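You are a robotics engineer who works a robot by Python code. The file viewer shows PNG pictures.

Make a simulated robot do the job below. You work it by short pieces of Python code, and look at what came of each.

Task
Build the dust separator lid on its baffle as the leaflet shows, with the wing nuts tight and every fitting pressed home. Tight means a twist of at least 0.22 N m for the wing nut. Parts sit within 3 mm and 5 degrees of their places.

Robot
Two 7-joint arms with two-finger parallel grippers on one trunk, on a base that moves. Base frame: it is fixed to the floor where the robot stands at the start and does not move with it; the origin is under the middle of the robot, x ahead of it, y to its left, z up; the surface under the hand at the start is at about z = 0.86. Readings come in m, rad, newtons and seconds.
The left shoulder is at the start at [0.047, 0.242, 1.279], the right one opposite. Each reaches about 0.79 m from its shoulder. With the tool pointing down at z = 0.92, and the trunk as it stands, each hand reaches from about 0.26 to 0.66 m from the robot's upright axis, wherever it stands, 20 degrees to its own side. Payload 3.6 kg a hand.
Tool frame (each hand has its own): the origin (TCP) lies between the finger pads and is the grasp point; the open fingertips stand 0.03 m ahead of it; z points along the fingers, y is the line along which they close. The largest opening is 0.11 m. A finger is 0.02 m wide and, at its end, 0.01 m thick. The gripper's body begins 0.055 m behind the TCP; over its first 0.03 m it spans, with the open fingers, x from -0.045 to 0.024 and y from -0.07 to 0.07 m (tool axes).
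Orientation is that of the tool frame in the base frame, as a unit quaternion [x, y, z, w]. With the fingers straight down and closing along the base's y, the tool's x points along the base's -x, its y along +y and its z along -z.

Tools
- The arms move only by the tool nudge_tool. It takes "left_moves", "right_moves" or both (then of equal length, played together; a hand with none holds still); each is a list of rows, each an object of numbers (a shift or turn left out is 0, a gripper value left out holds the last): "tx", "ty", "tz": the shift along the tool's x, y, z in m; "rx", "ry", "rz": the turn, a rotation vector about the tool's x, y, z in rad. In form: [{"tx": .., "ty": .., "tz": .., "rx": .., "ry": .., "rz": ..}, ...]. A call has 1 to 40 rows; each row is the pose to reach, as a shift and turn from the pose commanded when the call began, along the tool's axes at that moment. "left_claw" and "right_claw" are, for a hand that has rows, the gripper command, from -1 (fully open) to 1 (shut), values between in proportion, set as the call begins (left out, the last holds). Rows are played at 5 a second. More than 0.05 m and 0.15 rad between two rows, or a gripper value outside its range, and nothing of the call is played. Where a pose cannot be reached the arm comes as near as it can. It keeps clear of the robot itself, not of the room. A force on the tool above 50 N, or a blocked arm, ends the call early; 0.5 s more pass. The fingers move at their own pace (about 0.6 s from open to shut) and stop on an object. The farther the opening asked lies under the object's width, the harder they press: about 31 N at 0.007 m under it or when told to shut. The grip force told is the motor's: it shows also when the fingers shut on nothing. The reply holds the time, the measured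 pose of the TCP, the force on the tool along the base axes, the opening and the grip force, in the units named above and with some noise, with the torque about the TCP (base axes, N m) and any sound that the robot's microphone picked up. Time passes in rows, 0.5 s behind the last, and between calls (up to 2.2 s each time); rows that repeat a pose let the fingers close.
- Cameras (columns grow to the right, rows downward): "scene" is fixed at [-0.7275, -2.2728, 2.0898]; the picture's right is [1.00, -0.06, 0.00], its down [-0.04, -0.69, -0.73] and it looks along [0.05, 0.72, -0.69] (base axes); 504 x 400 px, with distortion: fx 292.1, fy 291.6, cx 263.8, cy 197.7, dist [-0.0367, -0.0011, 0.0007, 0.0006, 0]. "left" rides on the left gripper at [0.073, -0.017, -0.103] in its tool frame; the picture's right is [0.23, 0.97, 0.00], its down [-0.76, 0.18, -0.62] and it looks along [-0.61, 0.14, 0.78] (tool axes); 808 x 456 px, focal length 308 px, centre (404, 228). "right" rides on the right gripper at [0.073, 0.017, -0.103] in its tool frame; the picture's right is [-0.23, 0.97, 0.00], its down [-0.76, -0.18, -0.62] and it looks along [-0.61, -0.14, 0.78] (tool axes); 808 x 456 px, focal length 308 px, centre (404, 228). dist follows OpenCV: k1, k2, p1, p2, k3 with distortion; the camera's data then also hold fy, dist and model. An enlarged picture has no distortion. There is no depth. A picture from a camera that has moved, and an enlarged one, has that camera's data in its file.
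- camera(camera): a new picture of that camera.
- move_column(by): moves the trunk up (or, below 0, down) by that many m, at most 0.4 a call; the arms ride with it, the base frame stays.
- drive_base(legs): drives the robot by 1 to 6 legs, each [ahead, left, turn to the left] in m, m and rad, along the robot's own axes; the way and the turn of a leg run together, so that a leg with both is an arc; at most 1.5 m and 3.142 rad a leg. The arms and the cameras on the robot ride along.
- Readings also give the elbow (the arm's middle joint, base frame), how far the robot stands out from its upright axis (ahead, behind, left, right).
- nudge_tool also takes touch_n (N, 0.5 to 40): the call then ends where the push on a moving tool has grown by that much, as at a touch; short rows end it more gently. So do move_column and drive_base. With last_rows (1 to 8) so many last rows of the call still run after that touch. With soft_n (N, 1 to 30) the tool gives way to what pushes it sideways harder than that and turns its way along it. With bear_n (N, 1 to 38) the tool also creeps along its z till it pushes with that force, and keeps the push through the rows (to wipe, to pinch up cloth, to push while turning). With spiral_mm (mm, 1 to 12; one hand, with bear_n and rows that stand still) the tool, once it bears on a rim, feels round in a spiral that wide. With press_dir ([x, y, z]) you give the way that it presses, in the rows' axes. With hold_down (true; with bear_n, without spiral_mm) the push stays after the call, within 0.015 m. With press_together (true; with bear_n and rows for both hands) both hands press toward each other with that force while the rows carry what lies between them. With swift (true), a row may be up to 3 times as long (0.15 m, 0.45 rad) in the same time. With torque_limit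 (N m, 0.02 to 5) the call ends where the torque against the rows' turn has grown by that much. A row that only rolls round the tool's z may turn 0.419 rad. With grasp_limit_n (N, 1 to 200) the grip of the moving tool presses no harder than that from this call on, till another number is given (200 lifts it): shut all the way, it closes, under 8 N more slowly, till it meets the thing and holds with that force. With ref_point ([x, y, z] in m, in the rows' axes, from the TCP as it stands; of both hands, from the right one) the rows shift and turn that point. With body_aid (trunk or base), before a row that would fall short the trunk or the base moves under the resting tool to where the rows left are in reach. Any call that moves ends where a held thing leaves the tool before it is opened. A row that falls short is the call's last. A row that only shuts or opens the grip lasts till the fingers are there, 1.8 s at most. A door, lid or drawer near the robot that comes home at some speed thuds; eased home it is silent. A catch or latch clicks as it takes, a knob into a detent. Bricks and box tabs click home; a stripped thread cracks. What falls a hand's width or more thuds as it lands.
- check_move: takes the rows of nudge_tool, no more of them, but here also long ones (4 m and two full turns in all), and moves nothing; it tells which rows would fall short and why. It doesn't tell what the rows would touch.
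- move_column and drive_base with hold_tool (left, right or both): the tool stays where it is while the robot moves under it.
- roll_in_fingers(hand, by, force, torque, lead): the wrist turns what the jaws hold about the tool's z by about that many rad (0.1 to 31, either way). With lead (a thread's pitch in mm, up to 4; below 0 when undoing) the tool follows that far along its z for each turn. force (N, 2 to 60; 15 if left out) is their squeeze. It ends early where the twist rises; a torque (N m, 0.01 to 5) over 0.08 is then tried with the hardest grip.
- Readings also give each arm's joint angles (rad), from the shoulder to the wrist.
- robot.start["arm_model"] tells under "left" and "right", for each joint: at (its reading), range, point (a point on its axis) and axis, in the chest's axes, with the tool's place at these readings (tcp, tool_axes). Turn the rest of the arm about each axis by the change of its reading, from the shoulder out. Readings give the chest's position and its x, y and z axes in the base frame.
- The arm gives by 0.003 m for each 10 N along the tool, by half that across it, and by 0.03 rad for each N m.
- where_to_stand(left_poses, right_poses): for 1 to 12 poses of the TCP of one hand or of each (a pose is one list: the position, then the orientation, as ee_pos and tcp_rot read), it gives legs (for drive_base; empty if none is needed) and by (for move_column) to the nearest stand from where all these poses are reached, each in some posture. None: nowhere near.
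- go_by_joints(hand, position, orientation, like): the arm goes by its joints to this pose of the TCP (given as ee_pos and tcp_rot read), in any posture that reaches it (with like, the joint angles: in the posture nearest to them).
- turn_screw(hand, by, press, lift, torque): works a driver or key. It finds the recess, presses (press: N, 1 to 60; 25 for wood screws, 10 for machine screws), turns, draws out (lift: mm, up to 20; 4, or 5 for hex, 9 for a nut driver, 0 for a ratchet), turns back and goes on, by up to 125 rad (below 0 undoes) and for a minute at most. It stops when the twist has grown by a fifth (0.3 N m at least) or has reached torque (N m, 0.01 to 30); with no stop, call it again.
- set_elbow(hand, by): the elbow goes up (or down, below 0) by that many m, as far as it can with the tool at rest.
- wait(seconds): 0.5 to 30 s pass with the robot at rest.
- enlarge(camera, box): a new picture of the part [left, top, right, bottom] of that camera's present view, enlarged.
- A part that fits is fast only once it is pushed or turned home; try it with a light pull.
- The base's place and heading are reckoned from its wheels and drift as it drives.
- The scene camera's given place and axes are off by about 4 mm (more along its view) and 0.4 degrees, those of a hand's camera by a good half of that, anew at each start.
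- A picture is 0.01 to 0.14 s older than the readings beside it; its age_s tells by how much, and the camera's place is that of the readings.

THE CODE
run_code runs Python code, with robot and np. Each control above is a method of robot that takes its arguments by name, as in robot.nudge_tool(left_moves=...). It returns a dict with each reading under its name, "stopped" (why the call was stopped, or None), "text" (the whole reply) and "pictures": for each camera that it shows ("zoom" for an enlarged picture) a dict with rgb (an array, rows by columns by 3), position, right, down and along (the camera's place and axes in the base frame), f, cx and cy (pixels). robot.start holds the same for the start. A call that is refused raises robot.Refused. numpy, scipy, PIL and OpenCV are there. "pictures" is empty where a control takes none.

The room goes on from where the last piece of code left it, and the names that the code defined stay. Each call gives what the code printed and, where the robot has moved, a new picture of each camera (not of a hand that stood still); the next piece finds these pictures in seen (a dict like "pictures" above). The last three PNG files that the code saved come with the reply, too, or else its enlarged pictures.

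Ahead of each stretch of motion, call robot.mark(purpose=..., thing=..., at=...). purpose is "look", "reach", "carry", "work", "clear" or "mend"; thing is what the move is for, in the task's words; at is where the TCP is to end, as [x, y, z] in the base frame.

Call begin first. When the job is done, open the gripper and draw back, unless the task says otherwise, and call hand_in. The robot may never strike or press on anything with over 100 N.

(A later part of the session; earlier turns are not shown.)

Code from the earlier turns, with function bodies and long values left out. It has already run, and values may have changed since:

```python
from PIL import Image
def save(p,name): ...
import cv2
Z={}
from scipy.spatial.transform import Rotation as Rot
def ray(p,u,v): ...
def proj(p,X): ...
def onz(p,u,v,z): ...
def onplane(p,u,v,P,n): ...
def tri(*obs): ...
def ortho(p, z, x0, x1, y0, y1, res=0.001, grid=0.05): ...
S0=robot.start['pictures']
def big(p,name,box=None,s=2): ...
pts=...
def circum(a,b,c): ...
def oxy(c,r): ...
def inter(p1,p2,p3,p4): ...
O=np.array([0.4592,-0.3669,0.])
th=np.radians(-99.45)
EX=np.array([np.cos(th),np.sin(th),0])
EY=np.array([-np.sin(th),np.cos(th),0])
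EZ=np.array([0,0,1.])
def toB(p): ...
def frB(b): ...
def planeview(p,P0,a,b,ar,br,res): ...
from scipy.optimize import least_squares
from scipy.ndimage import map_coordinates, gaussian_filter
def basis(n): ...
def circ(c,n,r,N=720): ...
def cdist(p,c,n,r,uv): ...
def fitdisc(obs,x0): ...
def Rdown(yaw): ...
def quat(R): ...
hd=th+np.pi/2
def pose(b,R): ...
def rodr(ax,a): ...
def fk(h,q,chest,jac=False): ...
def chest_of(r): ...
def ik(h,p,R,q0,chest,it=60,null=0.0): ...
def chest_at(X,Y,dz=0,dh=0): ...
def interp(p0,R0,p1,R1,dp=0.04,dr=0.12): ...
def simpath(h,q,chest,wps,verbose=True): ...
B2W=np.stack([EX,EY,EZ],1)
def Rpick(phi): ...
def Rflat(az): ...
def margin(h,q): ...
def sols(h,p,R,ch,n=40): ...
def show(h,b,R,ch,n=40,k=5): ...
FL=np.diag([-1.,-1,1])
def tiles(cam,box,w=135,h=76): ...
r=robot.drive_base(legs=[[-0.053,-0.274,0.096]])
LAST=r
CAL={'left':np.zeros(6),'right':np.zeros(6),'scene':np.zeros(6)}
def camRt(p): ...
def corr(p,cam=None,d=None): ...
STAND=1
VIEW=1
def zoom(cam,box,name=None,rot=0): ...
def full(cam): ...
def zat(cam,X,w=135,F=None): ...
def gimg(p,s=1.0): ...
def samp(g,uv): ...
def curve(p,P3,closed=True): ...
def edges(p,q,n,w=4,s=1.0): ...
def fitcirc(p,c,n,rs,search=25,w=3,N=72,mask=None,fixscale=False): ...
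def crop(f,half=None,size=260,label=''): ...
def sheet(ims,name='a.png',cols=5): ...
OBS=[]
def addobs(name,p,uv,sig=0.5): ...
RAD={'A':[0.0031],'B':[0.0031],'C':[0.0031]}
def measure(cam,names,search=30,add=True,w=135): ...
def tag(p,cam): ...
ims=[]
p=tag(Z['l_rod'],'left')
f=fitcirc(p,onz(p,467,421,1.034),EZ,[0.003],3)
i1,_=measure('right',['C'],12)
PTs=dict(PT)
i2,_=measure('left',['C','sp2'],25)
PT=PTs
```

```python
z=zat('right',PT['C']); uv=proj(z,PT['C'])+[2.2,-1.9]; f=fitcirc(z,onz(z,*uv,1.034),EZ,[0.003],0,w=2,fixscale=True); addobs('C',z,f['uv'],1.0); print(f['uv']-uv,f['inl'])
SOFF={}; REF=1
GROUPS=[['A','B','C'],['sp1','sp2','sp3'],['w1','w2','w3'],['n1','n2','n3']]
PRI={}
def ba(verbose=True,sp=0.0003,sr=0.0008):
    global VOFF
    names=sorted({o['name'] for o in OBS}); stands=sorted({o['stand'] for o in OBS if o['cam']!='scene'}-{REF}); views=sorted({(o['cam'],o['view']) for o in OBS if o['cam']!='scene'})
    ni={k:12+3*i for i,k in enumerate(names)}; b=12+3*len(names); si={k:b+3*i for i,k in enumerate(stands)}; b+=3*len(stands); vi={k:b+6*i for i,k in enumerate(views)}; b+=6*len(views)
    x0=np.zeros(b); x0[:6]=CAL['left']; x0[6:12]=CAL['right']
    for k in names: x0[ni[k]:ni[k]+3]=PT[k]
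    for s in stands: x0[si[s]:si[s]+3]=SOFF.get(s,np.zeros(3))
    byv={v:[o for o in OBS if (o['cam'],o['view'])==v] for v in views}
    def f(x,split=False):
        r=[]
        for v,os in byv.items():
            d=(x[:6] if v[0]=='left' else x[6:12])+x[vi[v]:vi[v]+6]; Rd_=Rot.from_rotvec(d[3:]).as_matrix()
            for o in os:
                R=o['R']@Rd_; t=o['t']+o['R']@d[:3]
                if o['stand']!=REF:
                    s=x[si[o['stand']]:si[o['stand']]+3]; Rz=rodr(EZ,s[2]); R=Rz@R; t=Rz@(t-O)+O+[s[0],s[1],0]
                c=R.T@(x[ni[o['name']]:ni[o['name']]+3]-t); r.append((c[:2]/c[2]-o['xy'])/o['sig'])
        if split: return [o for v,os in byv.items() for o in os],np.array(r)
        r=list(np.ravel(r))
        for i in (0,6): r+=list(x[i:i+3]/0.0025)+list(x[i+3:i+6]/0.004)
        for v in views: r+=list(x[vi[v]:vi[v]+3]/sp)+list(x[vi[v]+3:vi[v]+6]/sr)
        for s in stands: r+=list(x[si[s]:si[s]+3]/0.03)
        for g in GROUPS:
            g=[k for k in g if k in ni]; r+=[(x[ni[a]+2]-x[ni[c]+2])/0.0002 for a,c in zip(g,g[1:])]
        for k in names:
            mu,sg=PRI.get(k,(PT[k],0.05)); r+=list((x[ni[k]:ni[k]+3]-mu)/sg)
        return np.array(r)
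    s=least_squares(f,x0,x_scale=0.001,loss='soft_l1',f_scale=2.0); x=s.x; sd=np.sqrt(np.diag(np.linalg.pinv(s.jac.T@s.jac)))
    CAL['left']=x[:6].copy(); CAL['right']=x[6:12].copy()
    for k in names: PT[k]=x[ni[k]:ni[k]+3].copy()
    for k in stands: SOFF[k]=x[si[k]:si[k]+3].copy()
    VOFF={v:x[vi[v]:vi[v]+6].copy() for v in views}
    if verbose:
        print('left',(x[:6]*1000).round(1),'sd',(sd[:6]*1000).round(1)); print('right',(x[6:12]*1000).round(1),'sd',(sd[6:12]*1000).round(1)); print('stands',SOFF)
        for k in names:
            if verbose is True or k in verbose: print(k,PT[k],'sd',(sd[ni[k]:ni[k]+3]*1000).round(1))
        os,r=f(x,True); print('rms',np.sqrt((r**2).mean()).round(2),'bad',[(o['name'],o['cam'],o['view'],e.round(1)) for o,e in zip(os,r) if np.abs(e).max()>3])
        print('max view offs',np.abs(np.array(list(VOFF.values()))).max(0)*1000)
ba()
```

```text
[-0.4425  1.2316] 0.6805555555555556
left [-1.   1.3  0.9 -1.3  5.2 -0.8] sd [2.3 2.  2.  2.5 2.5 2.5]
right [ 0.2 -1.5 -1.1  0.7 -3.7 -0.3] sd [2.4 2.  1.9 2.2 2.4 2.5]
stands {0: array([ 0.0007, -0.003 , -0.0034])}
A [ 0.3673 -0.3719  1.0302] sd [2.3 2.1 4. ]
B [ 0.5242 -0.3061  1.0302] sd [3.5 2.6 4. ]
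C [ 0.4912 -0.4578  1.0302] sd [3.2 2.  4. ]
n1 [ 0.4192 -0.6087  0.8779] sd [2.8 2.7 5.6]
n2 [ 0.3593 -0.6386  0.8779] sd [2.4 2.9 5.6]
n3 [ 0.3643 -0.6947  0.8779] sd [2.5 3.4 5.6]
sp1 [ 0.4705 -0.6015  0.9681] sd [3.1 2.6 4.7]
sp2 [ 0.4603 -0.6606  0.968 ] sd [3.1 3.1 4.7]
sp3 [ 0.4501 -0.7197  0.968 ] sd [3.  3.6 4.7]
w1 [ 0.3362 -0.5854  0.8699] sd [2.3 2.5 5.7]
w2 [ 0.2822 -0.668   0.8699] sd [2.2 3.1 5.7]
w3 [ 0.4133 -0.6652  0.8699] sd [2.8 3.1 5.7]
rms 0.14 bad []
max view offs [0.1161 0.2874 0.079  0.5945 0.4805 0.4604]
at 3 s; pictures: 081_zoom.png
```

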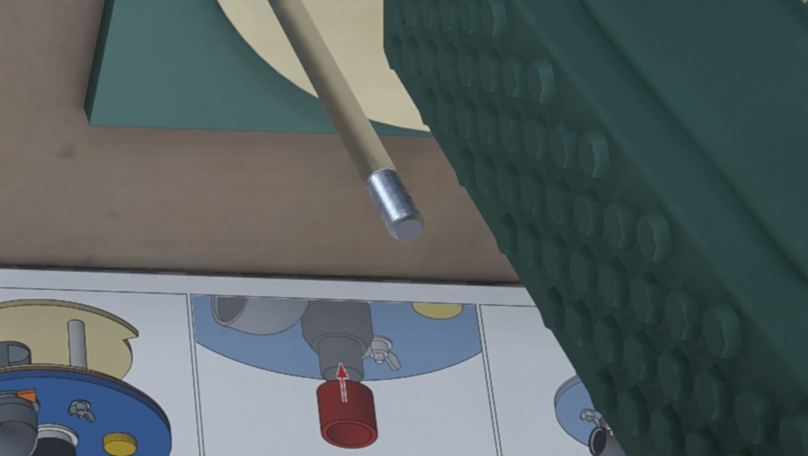

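```python
from scipy.spatial.transform import Slerp
from scipy.interpolate import CubicSpline
def tcp(h,r=None):
    r=r or LAST; return np.array(r[h+'_ee_pos'],float),Rot.from_quat(r[h+'_tcp_rot']).as_matrix()
def qs(h): return np.array(LAST[h+'_joint angles'])
def rows_of(h,poses,base=None):
    p0,R0=base or tcp(h); out=[]; prev=np.zeros(3)
    for p,R in poses:
        t=R0.T@(p-p0); rv=Rot.from_matrix(R0.T@R).as_rotvec(); a=np.linalg.norm(rv)
        if a>1e-6:
            alt=rv*(1-2*np.pi/a)
            if np.linalg.norm(alt-prev)<np.linalg.norm(rv-prev): rv=alt
        prev=rv; out.append(dict(zip(('tx','ty','tz','rx','ry','rz'),map(float,np.r_[t,rv]))))
    return out
def path(h,wps,dp=0.04,dr=0.12,n=None,rnd=0.03,start=None,ease=True):
    # polyline through wps with rounded corners, eased at both ends
    W=[start or tcp(h)]+[(np.asarray(p,float),R) for p,R in wps]
    P=[W[0][0]];Rs=[W[0][1]]
    for (p0,R0),(p1,R1) in zip(W,W[1:]):
        for p,R in interp(p0,R0,p1,R1,0.002,0.002*dr/dp): P.append(p);Rs.append(R)
    P=np.array(P); Q=Rot.from_matrix(np.array(Rs)).as_quat()
    for i in range(1,len(Q)):
        if Q[i]@Q[i-1]<0: Q[i]=-Q[i]
    k=min(int(rnd/0.002),len(P)-1)
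    if k>0 and len(wps)>1:
        def sm(A):
            Ap=np.vstack([2*A[0]-A[k:0:-1],A,2*A[-1]-A[-2:-k-2:-1]]); w=np.hanning(2*k+3)[1:-1]; w/=w.sum()
            return np.stack([np.convolve(Ap[:,j],w,'valid') for j in range(A.shape[1])],1)
        P=sm(P);Q=sm(Q); Q/=np.linalg.norm(Q,axis=1)[:,None]
    RR=Rot.from_quat(Q); ds=np.maximum(np.linalg.norm(np.diff(P,axis=0),axis=1)/dp,(RR[:-1].inv()*RR[1:]).magnitude()/dr)+1e-9
    S=np.r_[0,np.cumsum(ds)]; N=n or int(np.ceil(S[-1]+(1.3 if ease and S[-1]>0.3 else 0)))
    v=np.ones(N)
    if ease and N>=3: v[0]=0.55; v[-1]=0.35; v[-2]=0.8
    s=np.cumsum(v)/v.sum()*S[-1]; s[-1]=S[-1]; sl=Slerp(S,RR)
    return [(np.array([np.interp(a,S,P[:,j]) for j in range(3)]),sl([min(a,S[-1])]).as_matrix()[0]) for a in s]
def claw(w): return float(np.clip(1-2*w/0.11,-1,1))
def brief(r,hs=('left','right')):
    for h in hs: print(h,'pos',np.array(r[h+'_ee_pos']),'B',toB(r[h+'_ee_pos']),'F',r[h+'_wrist_force'],'M',r[h+'_moment'],'w',r[h+'_width'],'grip',r[h+'_finger_force'],'q',np.round(r[h+'_joint angles'],2))
    known=('time_s','left_','right_','trunk travel','robot x','stands out','chest')
    ex=[l for l in r['text'].split('\n') if not l.startswith(known)]
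    print('t',r['time_s'],'stopped',r['stopped'],ex if ex else '')
def done(r,hs=('left','right'),quiet=False):
    global LAST,VIEW
    LAST=r; VIEW+=1
    if not quiet or r['stopped']: brief(r,hs)
    return r
def run(h,poses,w=None,quiet=False,**kw):
    a={h+'_moves':poses if isinstance(poses[0],dict) else rows_of(h,poses)}
    if w is not None: a[h+'_claw']=claw(w)
    return done(robot.nudge_tool(**a,**kw),(h,),quiet)
def check(h,poses):
    r=robot.check_move(**{h+'_moves':rows_of(h,poses)}); print('check:',r['text']); return r
def mark(purpose,thing,at): robot.mark(purpose=purpose,thing=thing,at=[float(a) for a in at])
def setbench():
    global O,EX,EY,th,hd,B2W
    o,Rc=circum(PT['A'],PT['B'],PT['C']); O=np.r_[o,0]
    th=np.mean([(np.arctan2(*(PT[k][:2]-o)[::-1])-np.radians(a)+np.pi)%(2*np.pi)-np.pi for k,a in zip('ABC',(-80,145,30))])
    EX=np.array([np.cos(th),np.sin(th),0]); EY=np.array([-np.sin(th),np.cos(th),0]); hd=th+np.pi/2; B2W=np.stack([EX,EY,EZ],1); print('O',O,'R',Rc,'th',np.degrees(th))
setbench()
HANDPTS=np.array([[0,0.065,0.03],[0,-0.065,0.03],[0.024,0.07,-0.055],[0.024,-0.07,-0.055],[-0.045,0.07,-0.055],[-0.045,-0.07,-0.055],[0.095,0,-0.09]])
def jsweep(h,q0,q1,n=10):
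    ch=chest_of(LAST)
    for s in np.linspace(0,1,n+1):
        p,R,Pj=fk(h,q0+(q1-q0)*s,ch); H=p+HANDPTS@R.T; print('%.1f'%s,'tcp',toB(p).round(3),'minz %.3f'%H[:,2].min(),'elb',toB(Pj[3]).round(2),'wr',toB(Pj[5]).round(2))
ch=chest_of(LAST)
phi=np.radians(40); zt=np.array([0,np.sin(phi),-np.cos(phi)])
Lpre=frB(np.array([-0.232,0.012,1.012])-0.21*zt); RLpre=Rpick(phi)@FL
qL,e,er,_=ik('left',Lpre,RLpre,[1.87,0.71,-1.8,2.27,1.38,-1.48,-1.27],ch); print(qL,e); jsweep('left',qs('left'),qL)
Rr=Rdown(hd+0.4); Rpre=PT['sp1']+[0,0,0.08]
qR,e,er,_=ik('right',Rpre,Rr,[1.3,1.0,-1.31,1.49,2.0,-1.8,0.9],ch); print(qR,e); jsweep('right',qs('right'),qR)
```

```text
O [ 0.4593 -0.3714  0.    ] R 0.09203461453989788 th -99.76774938262024
[ 1.978   0.7399 -1.765   2.3562  1.5154 -1.539  -1.2227] 3.46913597249196e-05
0.0 tcp [-0.081 -0.103  1.234] minz 1.204 elb [-0.32 -0.26  1.43] wr [-0.08 -0.1   1.42]
0.1 tcp [-0.042 -0.123  1.232] minz 1.186 elb [-0.34 -0.26  1.42] wr [-0.1  -0.11  1.41]
0.2 tcp [-0.006 -0.139  1.249] minz 1.191 elb [-0.37 -0.27  1.42] wr [-0.12 -0.12  1.4 ]
0.3 tcp [ 0.02  -0.144  1.28 ] minz 1.220 elb [-0.38 -0.27  1.41] wr [-0.13 -0.13  1.39]
0.4 tcp [ 0.027 -0.132  1.313] minz 1.256 elb [-0.4  -0.28  1.4 ] wr [-0.15 -0.14  1.38]
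0.5 tcp [ 0.014 -0.106  1.335] minz 1.271 elb [-0.42 -0.29  1.4 ] wr [-0.17 -0.16  1.37]
0.6 tcp [-0.018 -0.076  1.335] minz 1.278 elb [-0.44 -0.3   1.39] wr [-0.18 -0.17  1.36]
0.7 tcp [-0.065 -0.054  1.31 ] minz 1.272 elb [-0.46 -0.31  1.38] wr [-0.2  -0.19  1.35]
0.8 tcp [-0.12  -0.053  1.267] minz 1.240 elb [-0.47 -0.32  1.37] wr [-0.21 -0.21  1.34]
0.9 tcp [-0.177 -0.077  1.217] minz 1.192 elb [-0.49 -0.33  1.36] wr [-0.22 -0.22  1.33]
1.0 tcp [-0.232 -0.123  1.173] minz 1.150 elb [-0.5  -0.35  1.35] wr [-0.23 -0.25  1.32]
[ 1.3786  1.0688 -1.3363  1.6447  2.0641 -1.9206  1.0452] 2.87564022334875e-05
0.0 tcp [ 0.255 -0.114  1.282] minz 1.252 elb [ 0.43 -0.34  1.49] wr [ 0.25 -0.11  1.47]
0.1 tcp [ 0.293 -0.099  1.272] minz 1.238 elb [ 0.46 -0.35  1.46] wr [ 0.31 -0.11  1.46]
0.2 tcp [ 0.324 -0.085  1.251] minz 1.214 elb [ 0.49 -0.35  1.42] wr [ 0.35 -0.1   1.44]
0.3 tcp [ 0.345 -0.072  1.223] minz 1.182 elb [ 0.5  -0.35  1.38] wr [ 0.38 -0.08  1.41]
0.4 tcp [ 0.353 -0.057  1.19 ] minz 1.146 elb [ 0.51 -0.33  1.35] wr [ 0.4  -0.07  1.37]
0.5 tcp [ 0.35  -0.042  1.154] minz 1.109 elb [ 0.51 -0.31  1.31] wr [ 0.4  -0.05  1.34]
0.6 tcp [ 0.336 -0.025  1.121] minz 1.076 elb [ 0.5  -0.29  1.28] wr [ 0.38 -0.03  1.31]
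0.7 tcp [ 0.313 -0.007  1.092] minz 1.048 elb [ 0.49 -0.26  1.26] wr [ 0.36 -0.    1.28]
0.8 tcp [0.285 0.012 1.07 ] minz 1.028 elb [ 0.47 -0.23  1.24] wr [0.32 0.02 1.26]
0.9 tcp [0.255 0.03  1.055] minz 1.018 elb [ 0.45 -0.2   1.24] wr [0.27 0.04 1.24]
1.0 tcp [0.225 0.05  1.048] minz 1.018 elb [ 0.42 -0.17  1.24] wr [0.22 0.05 1.24]
at 3 s; pictures: none, as the robot has not moved
```

```python
def gj(h,p,R,like=None):
    kw=dict(hand=h,position=[float(a) for a in p],orientation=[float(a) for a in quat(R)])
    if like is not None: kw['like']=[float(a) for a in like]
    return done(robot.go_by_joints(**kw),(h,))
mark('reach','spacer',Rpre); gj('right',Rpre,Rr,qR)
phi=np.radians(38); zt=np.array([0,np.sin(phi),-np.cos(phi)])
Lpre=frB(np.array([-0.232,0.012,1.012])-0.225*zt); RLpre=Rpick(phi)@FL
qL,e,er,_=ik('left',Lpre,RLpre,qL,ch); print(qL,e)
mark('reach','wooden disc',Lpre); gj('left',Lpre,RLpre,qL)
print(Rpre,Lpre)
```

```text
right pos [ 0.4712 -0.6008  1.0477] B [0.2241 0.0506 1.0477] F [-0.1, -0.8, -0.1] M [0.03, 0.0, 0.03] w 0.1101 grip 0.0 q [ 1.37  1.07 -1.32  1.65  2.06 -1.93  1.06]
t 5.3 stopped None 
[ 2.0311  0.7394 -1.744   2.3365  1.6297 -1.5455 -1.2607] 4.020658768592115e-06
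left pos [ 0.3752 -0.1211  1.1893] B [-0.2324 -0.1254  1.1893] F [-0.7, -0.8, 0.2] M [0.01, -0.01, 0.02] w 0.11 grip 0.2 q [ 2.05  0.74 -1.75  2.34  1.63 -1.54 -1.25]
t 9.5 stopped None 
[ 0.4705 -0.6015  1.0481] [ 0.374  -0.1213  1.1893]
at 10 s; pictures: scene, right, left
```

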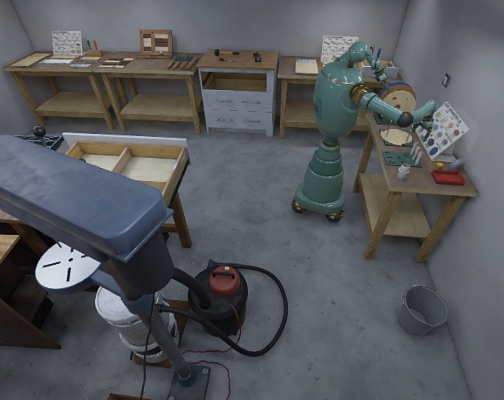

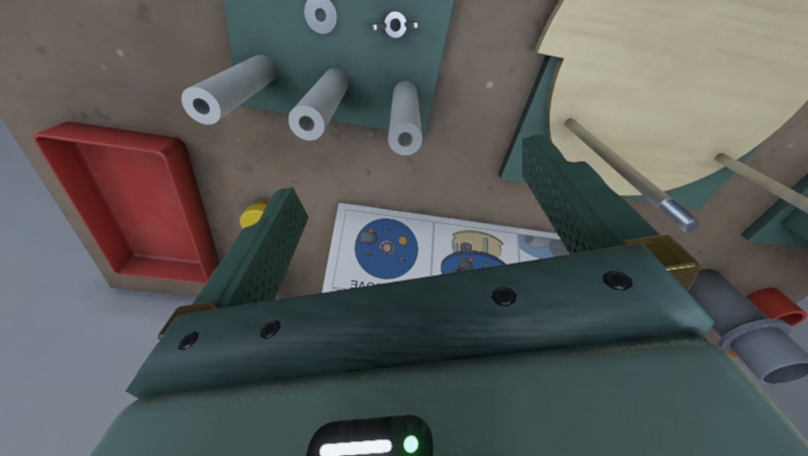

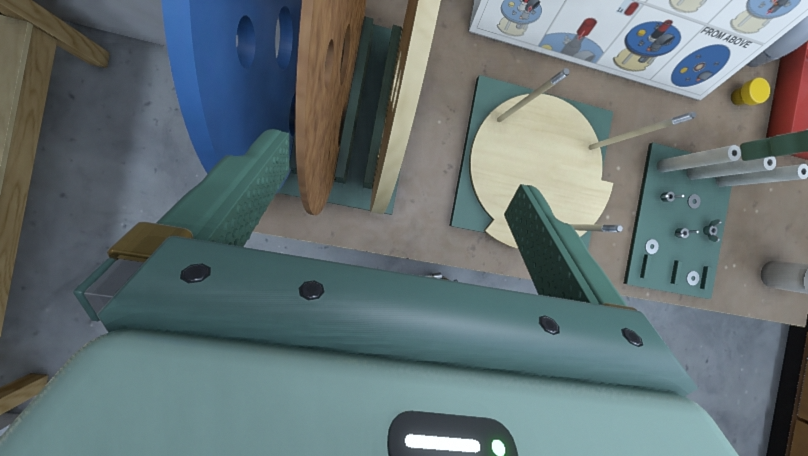

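```python
i1,o1=measure('right',['sp1','sp2','sp3','w3','n1','C'],30)
i2,o2=measure('left',['A','B','C','sp1','sp2','w1','w2','w3','n1','n2','n3'],24)
sheet(i1+i2,cols=6)
```

```text
right sp1 shift px [4.  3.8] r mm [10.46  4.75] inl 0.92 at z [ 0.4709 -0.6011  0.9681]
right sp2 shift px [4.7 4.3] r mm [10.46  4.74] inl 0.99 at z [ 0.4608 -0.6602  0.968 ]
right sp3 shift px [6.3 5.6] r mm [10.45  4.74] inl 0.99 at z [ 0.4506 -0.7193  0.968 ]
right w3 shift px [3.5 3.8] r mm [11.97  4.33] inl 0.88 at z [ 0.4137 -0.6648  0.8699]
right n1 shift px [3.3 3.4] r mm [8.02 4.31] inl 0.94 at z [ 0.4196 -0.6083  0.8779]
right C shift px [4.4 3. ] r mm [2.95] inl 0.90 at z [ 0.4915 -0.4572  1.0302]
left A shift px [-6.5  7.5] r mm [2.97] inl 1.00 at z [ 0.366  -0.3706  1.0302]
left B shift px [-5.2 12.1] r mm [2.96] inl 0.88 at z [ 0.5221 -0.3052  1.0302]
left C shift px [-8.3 10.3] r mm [2.94] inl 0.93 at z [ 0.4892 -0.4561  1.0302]
left sp1 shift px [-7.8  7.9] r mm [10.45  4.69] inl 0.92 at z [ 0.4686 -0.5995  0.9681]
left sp2 shift px [-8.4  7.7] r mm [10.46  4.68] inl 0.87 at z [ 0.4585 -0.6583  0.968 ]
left w1 shift px [-4.4  5.7] r mm [12.    4.26] inl 1.00 at z [ 0.3346 -0.584   0.8699]
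left w2 shift px [-4.9  5.2] r mm [12.01  4.26] inl 1.00 at z [ 0.2808 -0.6665  0.8699]
left w3 shift px [-5.3  6.3] r mm [11.97  4.28] inl 1.00 at z [ 0.4115 -0.6635  0.8699]
left n1 shift px [-4.9  6.5] r mm [7.98 4.26] inl 0.85 at z [ 0.4174 -0.6072  0.8779]
left n2 shift px [-5.   5.8] r mm [7.99 4.28] inl 0.85 at z [ 0.3577 -0.6371  0.8779]
left n3 shift px [-5.4  5.8] r mm [7.99 4.27] inl 0.92 at z [ 0.3626 -0.6929  0.8779]
at 10 s; pictures: a.png
```

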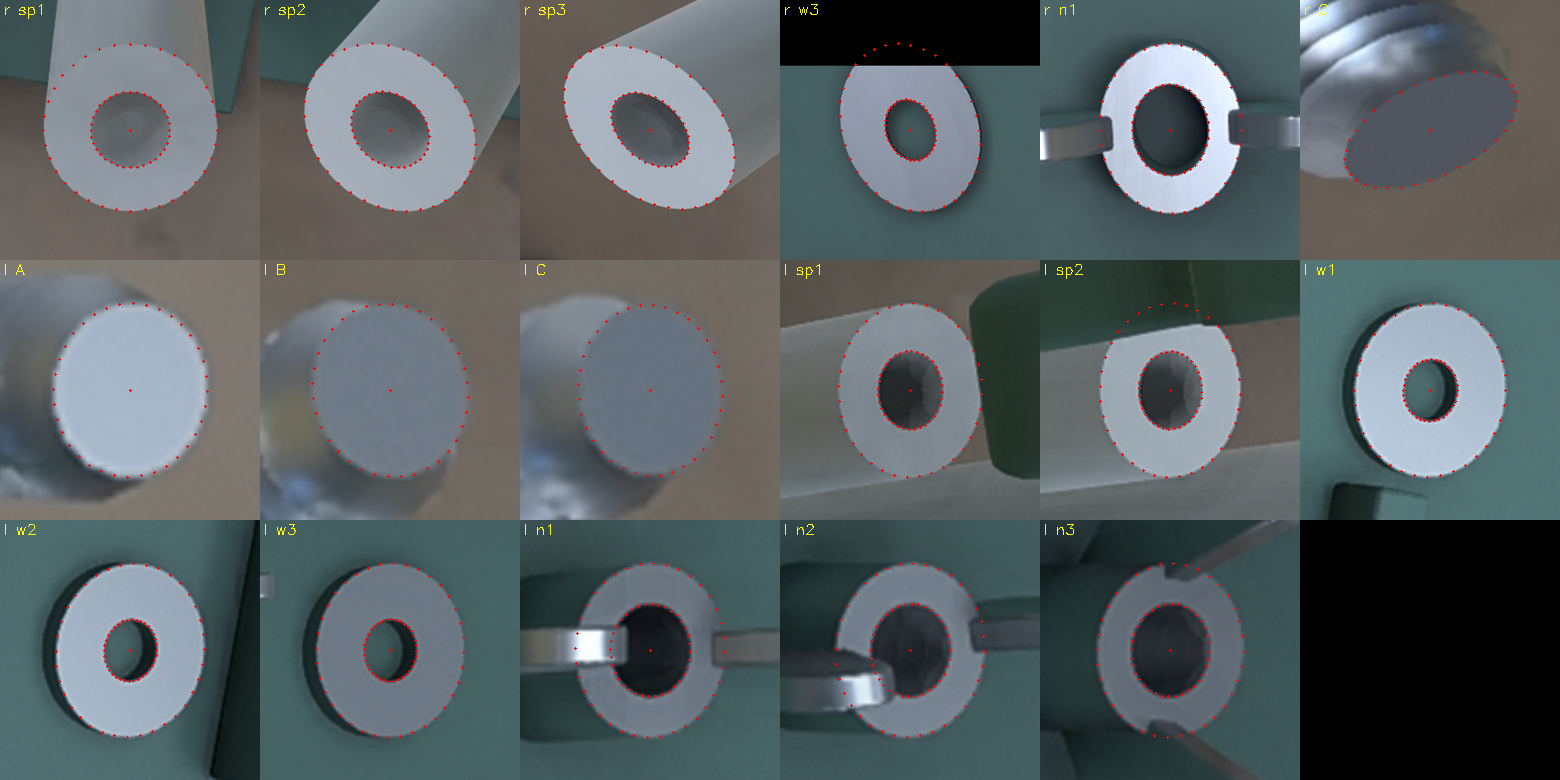

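```python
ba(); setbench()
for k in PT: print(k,toB(PT[k]))
```

```text
left [-1.   1.   0.5 -0.2  6.1 -1.8] sd [0.4 0.7 1.7 0.9 1.  2.1]
right [-0.3 -1.9 -1.3  0.7 -3.6 -1.1] sd [0.7 1.1 1.7 1.1 1.3 2.1]
stands {0: array([ 0.0006, -0.0027, -0.003 ])}
A [ 0.3668 -0.372   1.0297] sd [0.7 0.4 1.8]
B [ 0.5237 -0.3061  1.0298] sd [0.7 0.4 1.8]
C [ 0.4909 -0.4578  1.0298] sd [0.9 0.5 1.8]
n1 [ 0.4189 -0.609   0.8776] sd [1.1 0.7 1.9]
n2 [ 0.3591 -0.6391  0.8776] sd [1.1 0.8 1.9]
n3 [ 0.3641 -0.6951  0.8776] sd [1.3 0.9 1.9]
sp1 [ 0.4703 -0.6018  0.9677] sd [1.1 0.7 1.8]
sp2 [ 0.4602 -0.6609  0.9677] sd [1.2 0.8 1.8]
sp3 [ 0.4501 -0.7201  0.9676] sd [1.3 0.9 1.8]
w1 [ 0.3359 -0.5858  0.8696] sd [1.1 0.8 1.9]
w2 [ 0.282  -0.6686  0.8696] sd [1.2 0.9 1.9]
w3 [ 0.4131 -0.6655  0.8696] sd [1.2 0.8 1.9]
rms 0.17 bad []
max view offs [0.195  0.3766 0.1708 0.6959 0.6381 0.4772]
O [ 0.4589 -0.3715  0.    ] R 0.0920570282038464 th -99.68543705407411
A [ 0.016  -0.0907  1.0297]
B [-0.0754  0.0528  1.0298]
C [0.0797 0.046  1.0298]
sp3 [0.3451 0.05   0.9676]
sp2 [0.2851 0.05   0.9677]
w1 [ 0.2319 -0.0852  0.8696]
w2 [ 0.3226 -0.1244  0.8696]
w3 [0.2975 0.0043 0.8696]
n1 [0.2408 0.0006 0.8776]
n2 [ 0.2805 -0.0534  0.8776]
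n3 [ 0.3349 -0.039   0.8776]
sp1 [0.2251 0.05   0.9677]
at 10 s; pictures: none, as the robot has not moved
```

```python
def grip(h,w,**kw): return run(h,[dict(tz=0.0)],w=w,**kw)
g=PT['sp1']+[0,0,0.003]
mark('reach','spacer',g)
run('right',path('right',[(g,Rr)],dp=0.025),w=0.042)
print(g)
z=zat('right',PT['sp1'],200); f=fitcirc(z,PT['sp1'],EZ,RAD['sp1'],30); addobs('sp1',z,f['uv']); X=onz(z,*f['uv'],PT['sp1'][2]); p,R=tcp('right'); print('in tool',R.T@(X-p),f['r'],f['inl'])
grip('right',0.0)
z=zat('right',PT['sp1'],200); f2=fitcirc(z,PT['sp1'],EZ,RAD['sp1'],30); X=onz(z,*f2['uv'],PT['sp1'][2]); p,R=tcp('right'); print('in tool',R.T@(X-p),f2['r'],f2['inl'])
sheet([crop(f,size=400),crop(f2,size=400)])
```

```text
right pos [ 0.4691 -0.6022  0.9702] B [0.2257 0.0489 0.9702] F [0.3, -0.1, 0.6] M [0.03, -0.01, 0.02] w 0.0426 grip 0.1 q [ 1.2   1.03 -1.32  1.59  1.88 -1.73  0.93]
t 11.0 stopped None ["right joints allow a turn about the tool's z of: [2.094, -4.014]"]
[ 0.4703 -0.6018  0.9707]
in tool [0.0013 0.0009 0.0025] [0.0105 0.0048] 0.7638888888888888
right pos [ 0.469  -0.6023  0.9698] B [0.2258 0.0488 0.9698] F [0.5, 1.0, 0.3] M [-0.01, -0.03, 0.02] w 0.019 grip 31.6 q [ 1.2   1.03 -1.32  1.59  1.88 -1.73  0.93]
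t 11.5 stopped None ["right joints allow a turn about the tool's z of: [2.094, -4.014]"]
in tool [0.0017 0.0006 0.0021] [0.0105 0.0048] 0.5972222222222222
at 12 s; pictures: scene, right, a.png
```

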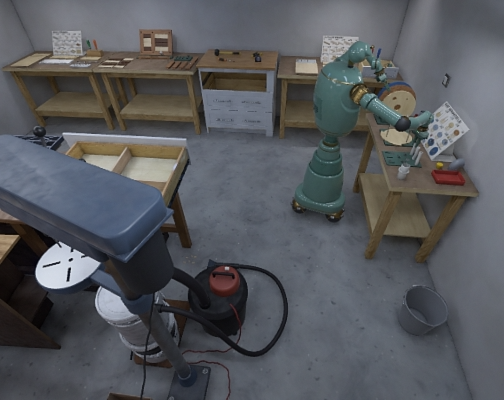

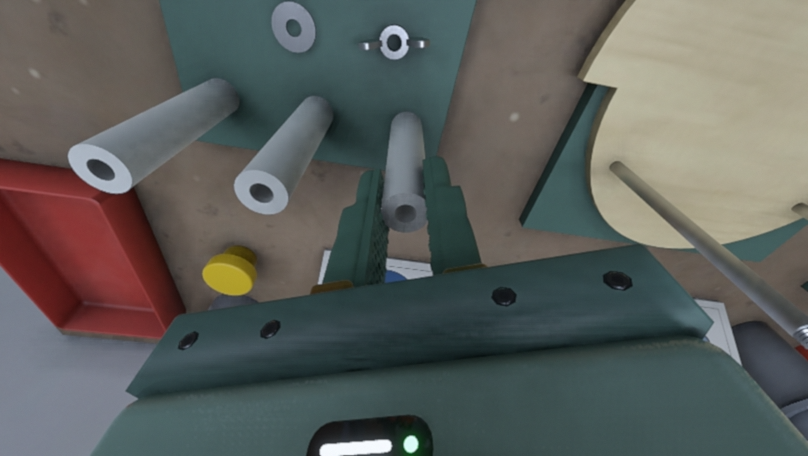

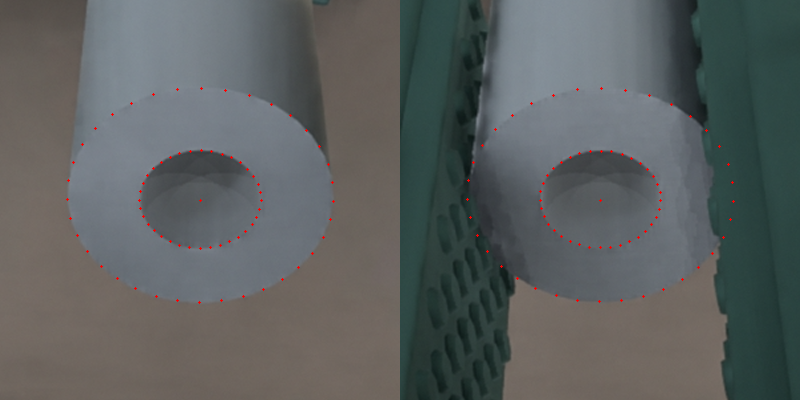

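```python
p,R=tcp('right'); off=np.array([0.0017,0.0004,0.0021])
tgt=PT['B']+[0,0,0.112]-Rr@off
mark('carry','spacer',tgt)
ps=path('right',[(p+[0,0,0.12],Rr),(frB((0.17,0.05,1.165)),Rr),(tgt+[0,0,0.015]+0.03*EX,Rr),(tgt,Rr)],dp=0.04)
print(len(ps)); run('right',ps); print(tgt)
zl=zat('left',PT['B']+[0,0,0.01]); zr=zat('right',PT['B']+[0,0,0.01],200); save(zl,'a.png'); save(zr,'b.png')
```

```text
13
right pos [ 0.5266 -0.3057  1.1429] B [-0.0763  0.0557  1.1429] F [0.0, 0.1, -0.5] M [0.01, 0.0, 0.01] w 0.0189 grip 30.4 q [ 1.7   0.24 -1.47  1.13  2.28 -2.1   1.48]
t 14.6 stopped None ["right joints allow a turn about the tool's z of: [1.92, -4.887]"]
[ 0.5254 -0.3061  1.1439]
at 15 s; pictures: scene, right, a.png, b.png
```

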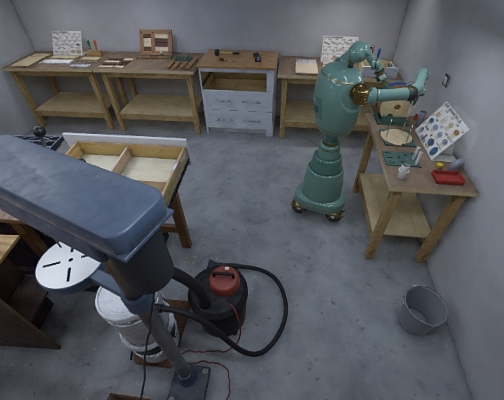

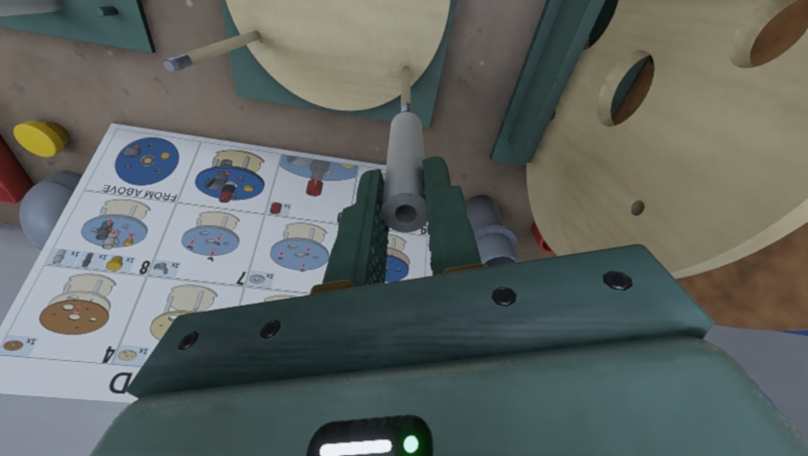

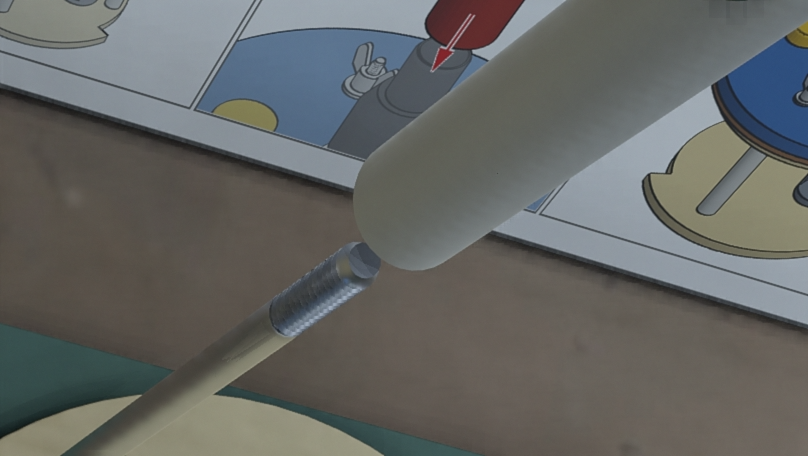

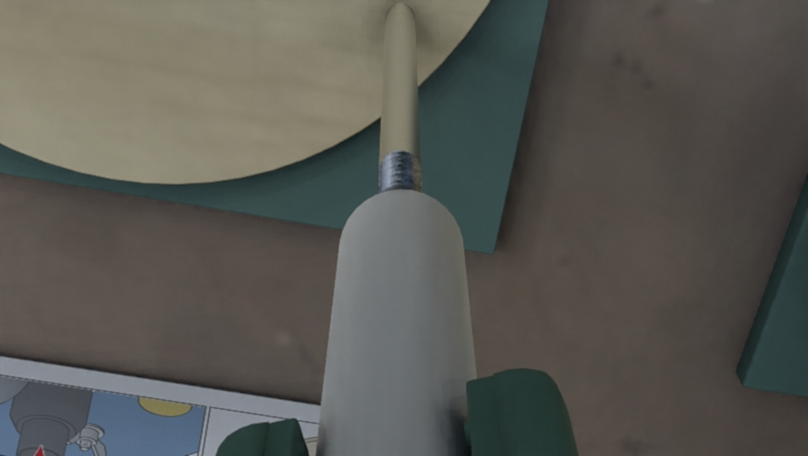

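```python
def near(p,c,lim=0.1):
    d=p['position']-c; d[2]=0; d/=np.linalg.norm(d)
    return lambda V:(V@d)/np.linalg.norm(V,axis=1)>lim
def lowend(c,r,cams=('left','right'),search=15,ws=(135,135)):
    fs=[]
    for cam,w in zip(cams,ws):
        z=zat(cam,c,w); fs.append(fitcirc(z,c,EZ,[r],search,N=180,mask=near(z,c,0.05),fixscale=True))
    X,res=tri(*[(f['p'],*f['uv']) for f in fs]); return X,res,fs
p,R=tcp('right'); c=p+R@off-[0,0,0.1]
X,res,fs=lowend(c,0.0105); print('pred',c,'meas',X,res,[f['inl'] for f in fs],'rod',PT['B'])
i1,o1=measure('right',['C'],15)
i2,o2=measure('left',['B'],6,add=False)
sheet([crop(f) for f in fs]+i1+i2)
```

```text
pred [ 0.5249 -0.3057  1.0408] meas [ 0.5276 -0.3069  1.0401] [0.0, 0.0] [0.9772727272727273, 0.896551724137931] rod [ 0.5237 -0.3061  1.0298]
right C shift px [ 1.2 -3.4] r mm [2.95] inl 0.82 at z [ 0.4905 -0.4576  1.0298]
left B shift px [0.4 1.1] r mm [2.93] inl 0.75 at z [ 0.5235 -0.3062  1.0298]
at 15 s; pictures: a.png
```

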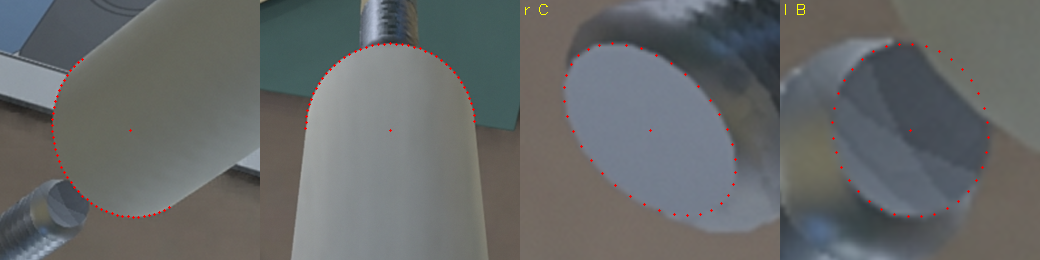

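```python
p,R=tcp('right'); print('tool z',R[:,2], LAST['right_tcp_rot'])
c=p+R@off; z=zat('right',c,200); f=fitcirc(z,c,EZ,RAD['sp1'],10); T=onz(z,*f['uv'],X[2]+0.1); print('top',T,R.T@(T-p),f['r'],f['inl'],'bottom in tool',R.T@(X-p))
print('lean',(T-X)/0.1)
print(z['raw'][0].T@R)
```

```text
tool z [-0.0002  0.002  -1.    ] [-0.112, 0.994, 0.001, 0.0]
top [ 0.5271 -0.3075  1.1401] [-0.0001 -0.0019  0.0028] [0.0103 0.0047] 0.7152777777777778 bottom in tool [-0.0007 -0.0016  0.1028]
lean [-0.0056 -0.0057  1.    ]
[[-0.2296  0.9733  0.0007]
 [-0.7593 -0.1787 -0.6257]
 [-0.6088 -0.1442  0.7801]]
at 15 s; pictures: 126_zoom.png
```

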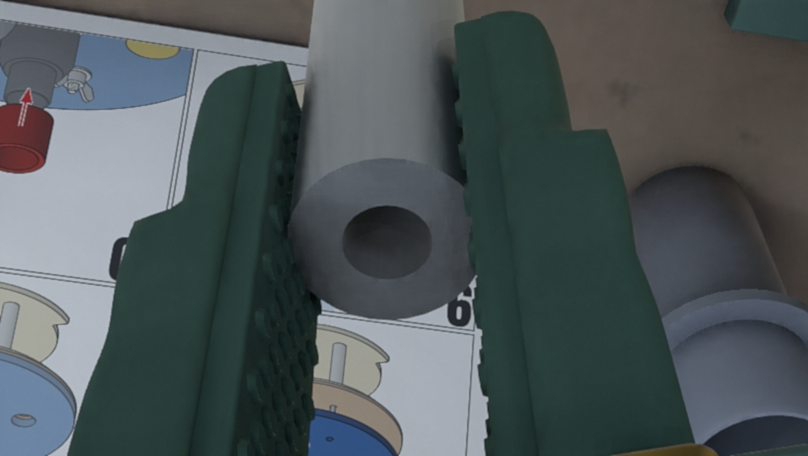

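```python
for nm,pp in [('reply',LAST['pictures']['right'] if 'right' in LAST['pictures'] else None),('seen',seen['right']),('zr',zr),('z',z),('new',full('right'))]:
    if pp is None: continue
    Rc,t=pp['raw'] if 'raw' in pp else camRt(pp); print(nm,t,R.T@(t-p),pp['age_s'])
for h in ('left','right'):
    p_,R_=tcp(h,robot.start); Rc,t=camRt(S0[h]); print(h,R_.T@(t-p_)); print(Rc.T@R_)
print(fk('right',qs('right'),chest_of(LAST))[0],p)
```

```text
seen [ 0.4523 -0.3071  1.2463] [ 0.0727  0.0154 -0.1034] 0.045
zr [ 0.4523 -0.3071  1.2463] [ 0.0727  0.0154 -0.1034] 0.045
z [ 0.4523 -0.3071  1.2463] [ 0.0727  0.0154 -0.1034] 0.045
new [ 0.4523 -0.3071  1.2463] [ 0.0727  0.0154 -0.1034] 0.045
left [ 0.0744 -0.0177 -0.1033]
[[ 0.2266  0.974  -0.0011]
 [-0.7634  0.1769 -0.6212]
 [-0.6049  0.1416  0.7837]]
right [ 0.0719  0.0177 -0.1039]
[[-0.228   0.9737 -0.0004]
 [-0.7615 -0.1785 -0.6231]
 [-0.6068 -0.1418  0.7821]]
[ 0.5257 -0.3055  1.1453] [ 0.5266 -0.3057  1.1429]
at 15 s; pictures: none, as the robot has not moved
```

```python
for o in OBS:
    if o['cam']=='left' and o['name']=='A': print(o['view'],o['t'],Rot.from_matrix(o['R']).as_rotvec())
for pp in (zl,full('left'),full('left')): print(pp['raw'][1],Rot.from_matrix(pp['raw'][0]).as_rotvec())
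print(LAST['left_ee_pos'],LAST['left_tcp_rot'],LAST['left_joint angles'],LAST['chest position'],LAST['robot x, y, heading'])
r=robot.check_move(right_moves=[dict(tz=0.0)]); print(r)
```

```text
1 [ 0.3014 -0.2988  1.3375] [1.5446 2.1518 0.7531]
3 [ 0.3714 -0.1023  1.3146] [ 2.1518 -2.1241  0.1292]
[ 0.3716 -0.1023  1.3146] [ 2.1512 -2.1242  0.1284]
[ 0.3716 -0.1023  1.3146] [ 2.1512 -2.1242  0.1284]
[ 0.3716 -0.1023  1.3146] [ 2.1512 -2.1242  0.1284]
[0.3752, -0.1211, 1.1892] [0.942, -0.079, 0.325, 0.029] [2.046, 0.738, -1.754, 2.342, 1.632, -1.538, -1.253] [-0.0111, -0.2716, 1.2799] [-0.0361, -0.2772, 0.093]
{'stopped': None, 'text': 'every row is in reach', 'every row is in reach': '', 'pictures': {}}
at 15 s; pictures: scene
```

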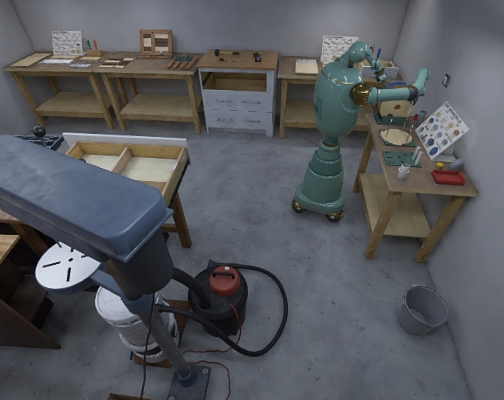

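```python
def mountR(s):
    a=0.2286; b=np.arccos(0.7825)
    r=np.array([-s*np.sin(a),np.cos(a),0]); o=np.array([-np.cos(a),-s*np.sin(a),0]); al=np.sin(b)*o+np.cos(b)*EZ; return np.stack([r,np.cross(al,r),al],1)
MR={'right':mountR(1),'left':mountR(-1)}; MT={'right':np.array([0.073,0.017,-0.103]),'left':np.array([0.073,-0.017,-0.103])}
print(MR['right'].T)
HIST=[]
def tcp(h,r=None):
    if r is not None: return np.array(r[h+'_ee_pos'],float),Rot.from_quat(r[h+'_tcp_rot']).as_matrix()
    Rc,t=camRt(robot.camera(camera=h)['pictures'][h]); R=Rc@MR[h].T; return t-R@MT[h],R
def done(r,hs=('left','right'),quiet=False):
    global LAST,VIEW
    LAST=r; VIEW+=1
    for h in ('left','right'): HIST.append((h,tcp(h),tcp(h,r)))
    if not quiet or r['stopped']: brief(r,hs)
    return r
def brief(r,hs=('left','right')):
    for h in hs:
        p,R=tcp(h); print(h,'pos',p,'B',toB(p),'z',R[:,2],'F',r[h+'_wrist_force'],'M',r[h+'_moment'],'w',r[h+'_width'],'grip',r[h+'_finger_force'],'q',np.round(r[h+'_joint angles'],2))
    known=('time_s','left_','right_','trunk travel','robot x','stands out','chest','left joints allow','right joints allow')
    ex=[l for l in r['text'].split('\n') if not l.startswith(known)]
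    print('t',r['time_s'],'stopped',r['stopped'],ex if ex else '')
p,R=tcp('right'); print(p,R[:,2]); offb=R.T@(X-p); print('bottom in tool',offb,'top',R.T@(T-p))
d=PT['B']+[0,0,0.004]-X
mark('carry','spacer',p+d)
run('right',[(p+d*0.6,R),(p+d,R)])
p,R=tcp('right'); X,res,fs=lowend(p+R@offb,0.0105); print('meas',X,res,[f['inl'] for f in fs],'err mm',(X-PT['B'])*1000)
sheet([crop(f,size=400) for f in fs])
```

```text
[[-0.2266  0.974   0.    ]
 [-0.7621 -0.1773 -0.6227]
 [-0.6065 -0.1411  0.7825]]
[ 0.5276 -0.3075  1.1436] [ 0.0037  0.0012 -1.    ]
bottom in tool [0.0002 0.0005 0.1035] top [0.0005 0.0001 0.0035]
right pos [ 0.522  -0.305   1.1383] B [-0.0762  0.0511  1.1383] z [ 0.0029 -0.0011 -1.    ] F [-0.8, -0.1, -0.7] M [0.02, -0.03, -0.04] w 0.0189 grip 31.0 q [ 1.69  0.25 -1.47  1.16  2.27 -2.08  1.49]
t 16.0 stopped None 
meas [ 0.522  -0.3045  1.036 ] [0.0006, 0.0006] [0.9080459770114943, 0.9540229885057471] err mm [-1.7105  1.6282  6.1647]
at 16 s; pictures: scene, right, a.png
```

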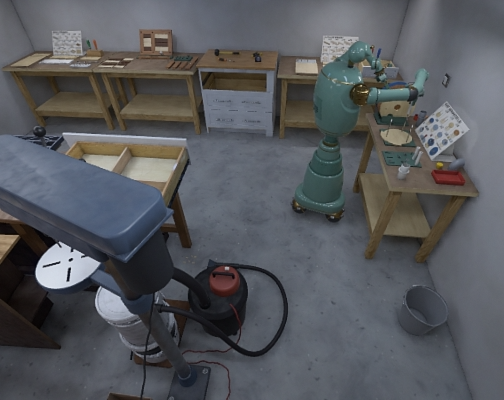

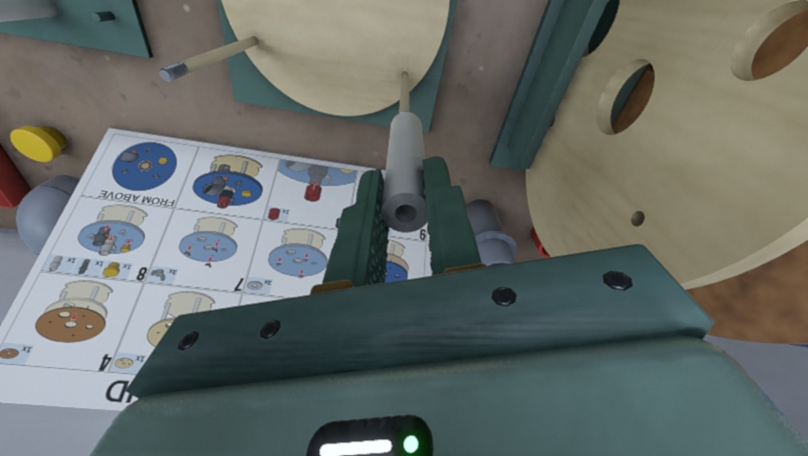

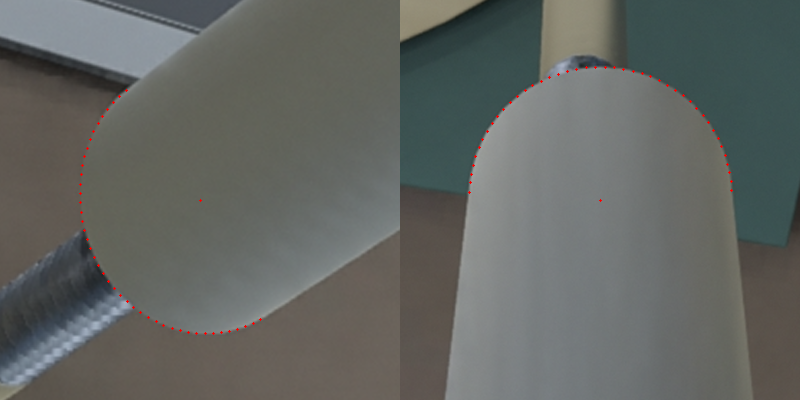

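```python
p,R=tcp('right'); e=PT['B']-X; e[2]=0
ps=[(p+e+[0,0,-0.002],R),(p+e+[0,0,-0.003],R)]+[(p+e+[0,0,-0.003-0.004*i],R) for i in range(1,6)]
mark('carry','spacer',ps[-1][0])
r=run('right',ps,touch_n=6); print(ps[-1][0])
# baffle top height from its rim in both cameras
for cam in ('left','right'):
    F=full(cam); z=zoom(cam,[460,85,625,255]) if cam=='left' else zoom(cam,[200,0,480,157]); Z['baf_'+cam]=z; save(z,'a.png' if cam=='left' else 'b.png')
```

```text
right pos [ 0.5239 -0.3082  1.116 ] B [-0.0734  0.0535  1.116 ] z [ 0.0017 -0.0004 -1.    ] F [0.5, -0.3, -1.0] M [0.04, 0.0, -0.02] w 0.0189 grip 31.4 q [ 1.65  0.26 -1.47  1.17  2.22 -2.04  1.46]
t 17.8 stopped None 
[ 0.5238 -0.3066  1.1153]
at 18 s; pictures: scene, right, a.png, b.png
```

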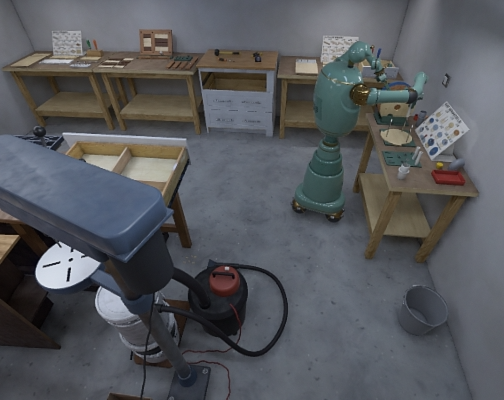

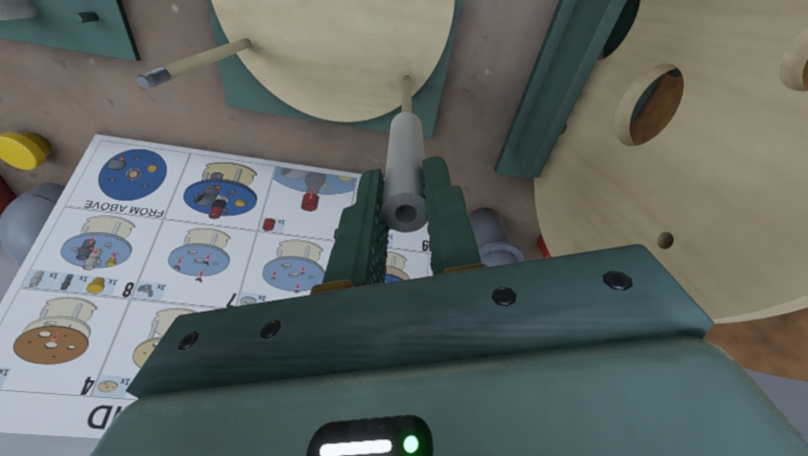

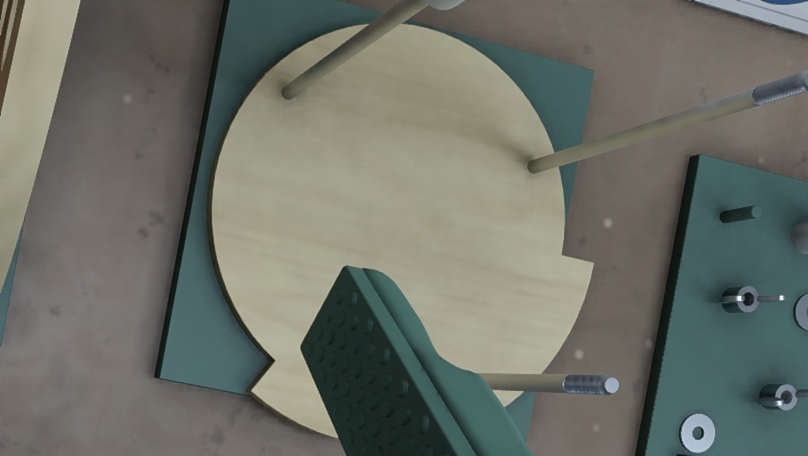

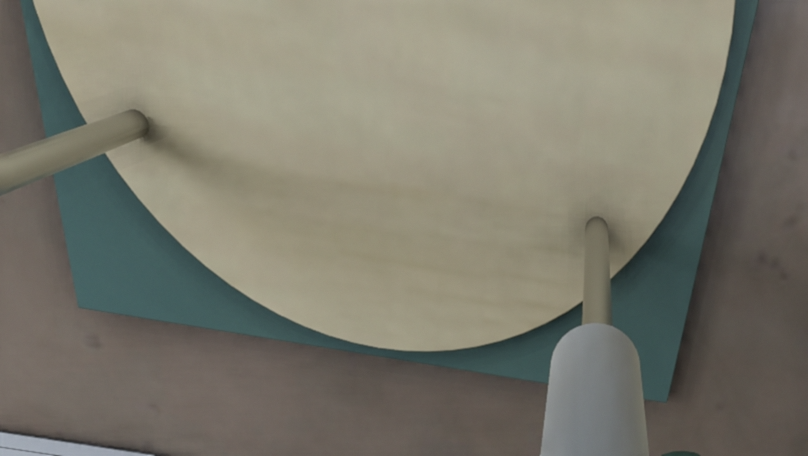

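```python
for h,(p,R),(p2,R2) in HIST: print(h,p,p2,(p-p2)*1000,Rot.from_matrix(R.T@R2).as_rotvec()*1000)
print('rod bases',tri((Z['baf_left'],290,91),(Z['baf_right'],596,227)),tri((Z['baf_left'],535,166),(Z['baf_right'],135,124)))
p,R=tcp('right'); X,res,fs=lowend(p+R@offb,0.0105); print('meas',X,res,'left only',onz(fs[0]['p'],*fs[0]['uv'],X[2]))
def onrod(z,uv,k):
    o,d=ray(z,*uv); s=((PT[k][:2]-o[:2])@d[:2])/(d[:2]@d[:2]); return o+s*d
print(onrod(Z['baf_left'],(290,91),'B'),onrod(Z['baf_left'],(535,166),'C'),onrod(Z['baf_right'],(135,124),'C'))
i1,o1=measure('right',['C'],15); i2,o2=measure('left',['A','C','w1','w2'],15,add=False)
```

```text
left [ 0.3744 -0.1201  1.1885] [ 0.3753 -0.121   1.1892] [-0.8793  0.9072 -0.6766] [-1.6899  2.3921  0.3377]
right [ 0.522  -0.305   1.1383] [ 0.5228 -0.3053  1.1382] [-0.7513  0.3315  0.1166] [-3.7333  2.3293 -2.2869]
left [ 0.3744 -0.1202  1.1885] [ 0.3752 -0.1211  1.1892] [-0.7793  0.9134 -0.6775] [-1.7283  2.4011  0.3077]
right [ 0.5239 -0.3082  1.116 ] [ 0.5235 -0.3068  1.1159] [ 0.4318 -1.3623  0.1307] [-2.7999  1.3747 -1.8281]
rod bases (array([ 0.5234, -0.307 ,  0.8815]), [0.0011, 0.0011]) (array([ 0.491 , -0.4591,  0.8805]), [0.0006, 0.0006])
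meas [ 0.5243 -0.3077  1.0115] [0.0004, 0.0004] left only [ 0.5248 -0.3077  1.0115]
[ 0.5239 -0.3059  0.8833] [ 0.4911 -0.4577  0.8819] [ 0.4901 -0.4581  0.8834]
right C shift px [-10.4  -7.4] r mm [2.97] inl 0.92 at z [ 0.4902 -0.4585  1.0298]
left A shift px [-1.1  0.2] r mm [2.99] inl 1.00 at z [ 0.3668 -0.3718  1.0297]
left C shift px [-0.6  0.9] r mm [2.96] inl 0.96 at z [ 0.4907 -0.4577  1.0298]
left w1 shift px [-0.5  0.7] r mm [12.05  4.28] inl 1.00 at z [ 0.3357 -0.5857  0.8696]
left w2 shift px [-0.5  0.8] r mm [12.04  4.28] inl 1.00 at z [ 0.2818 -0.6684  0.8696]
at 18 s; pictures: 164_zoom.png, 165_zoom.png, 166_zoom.png
```

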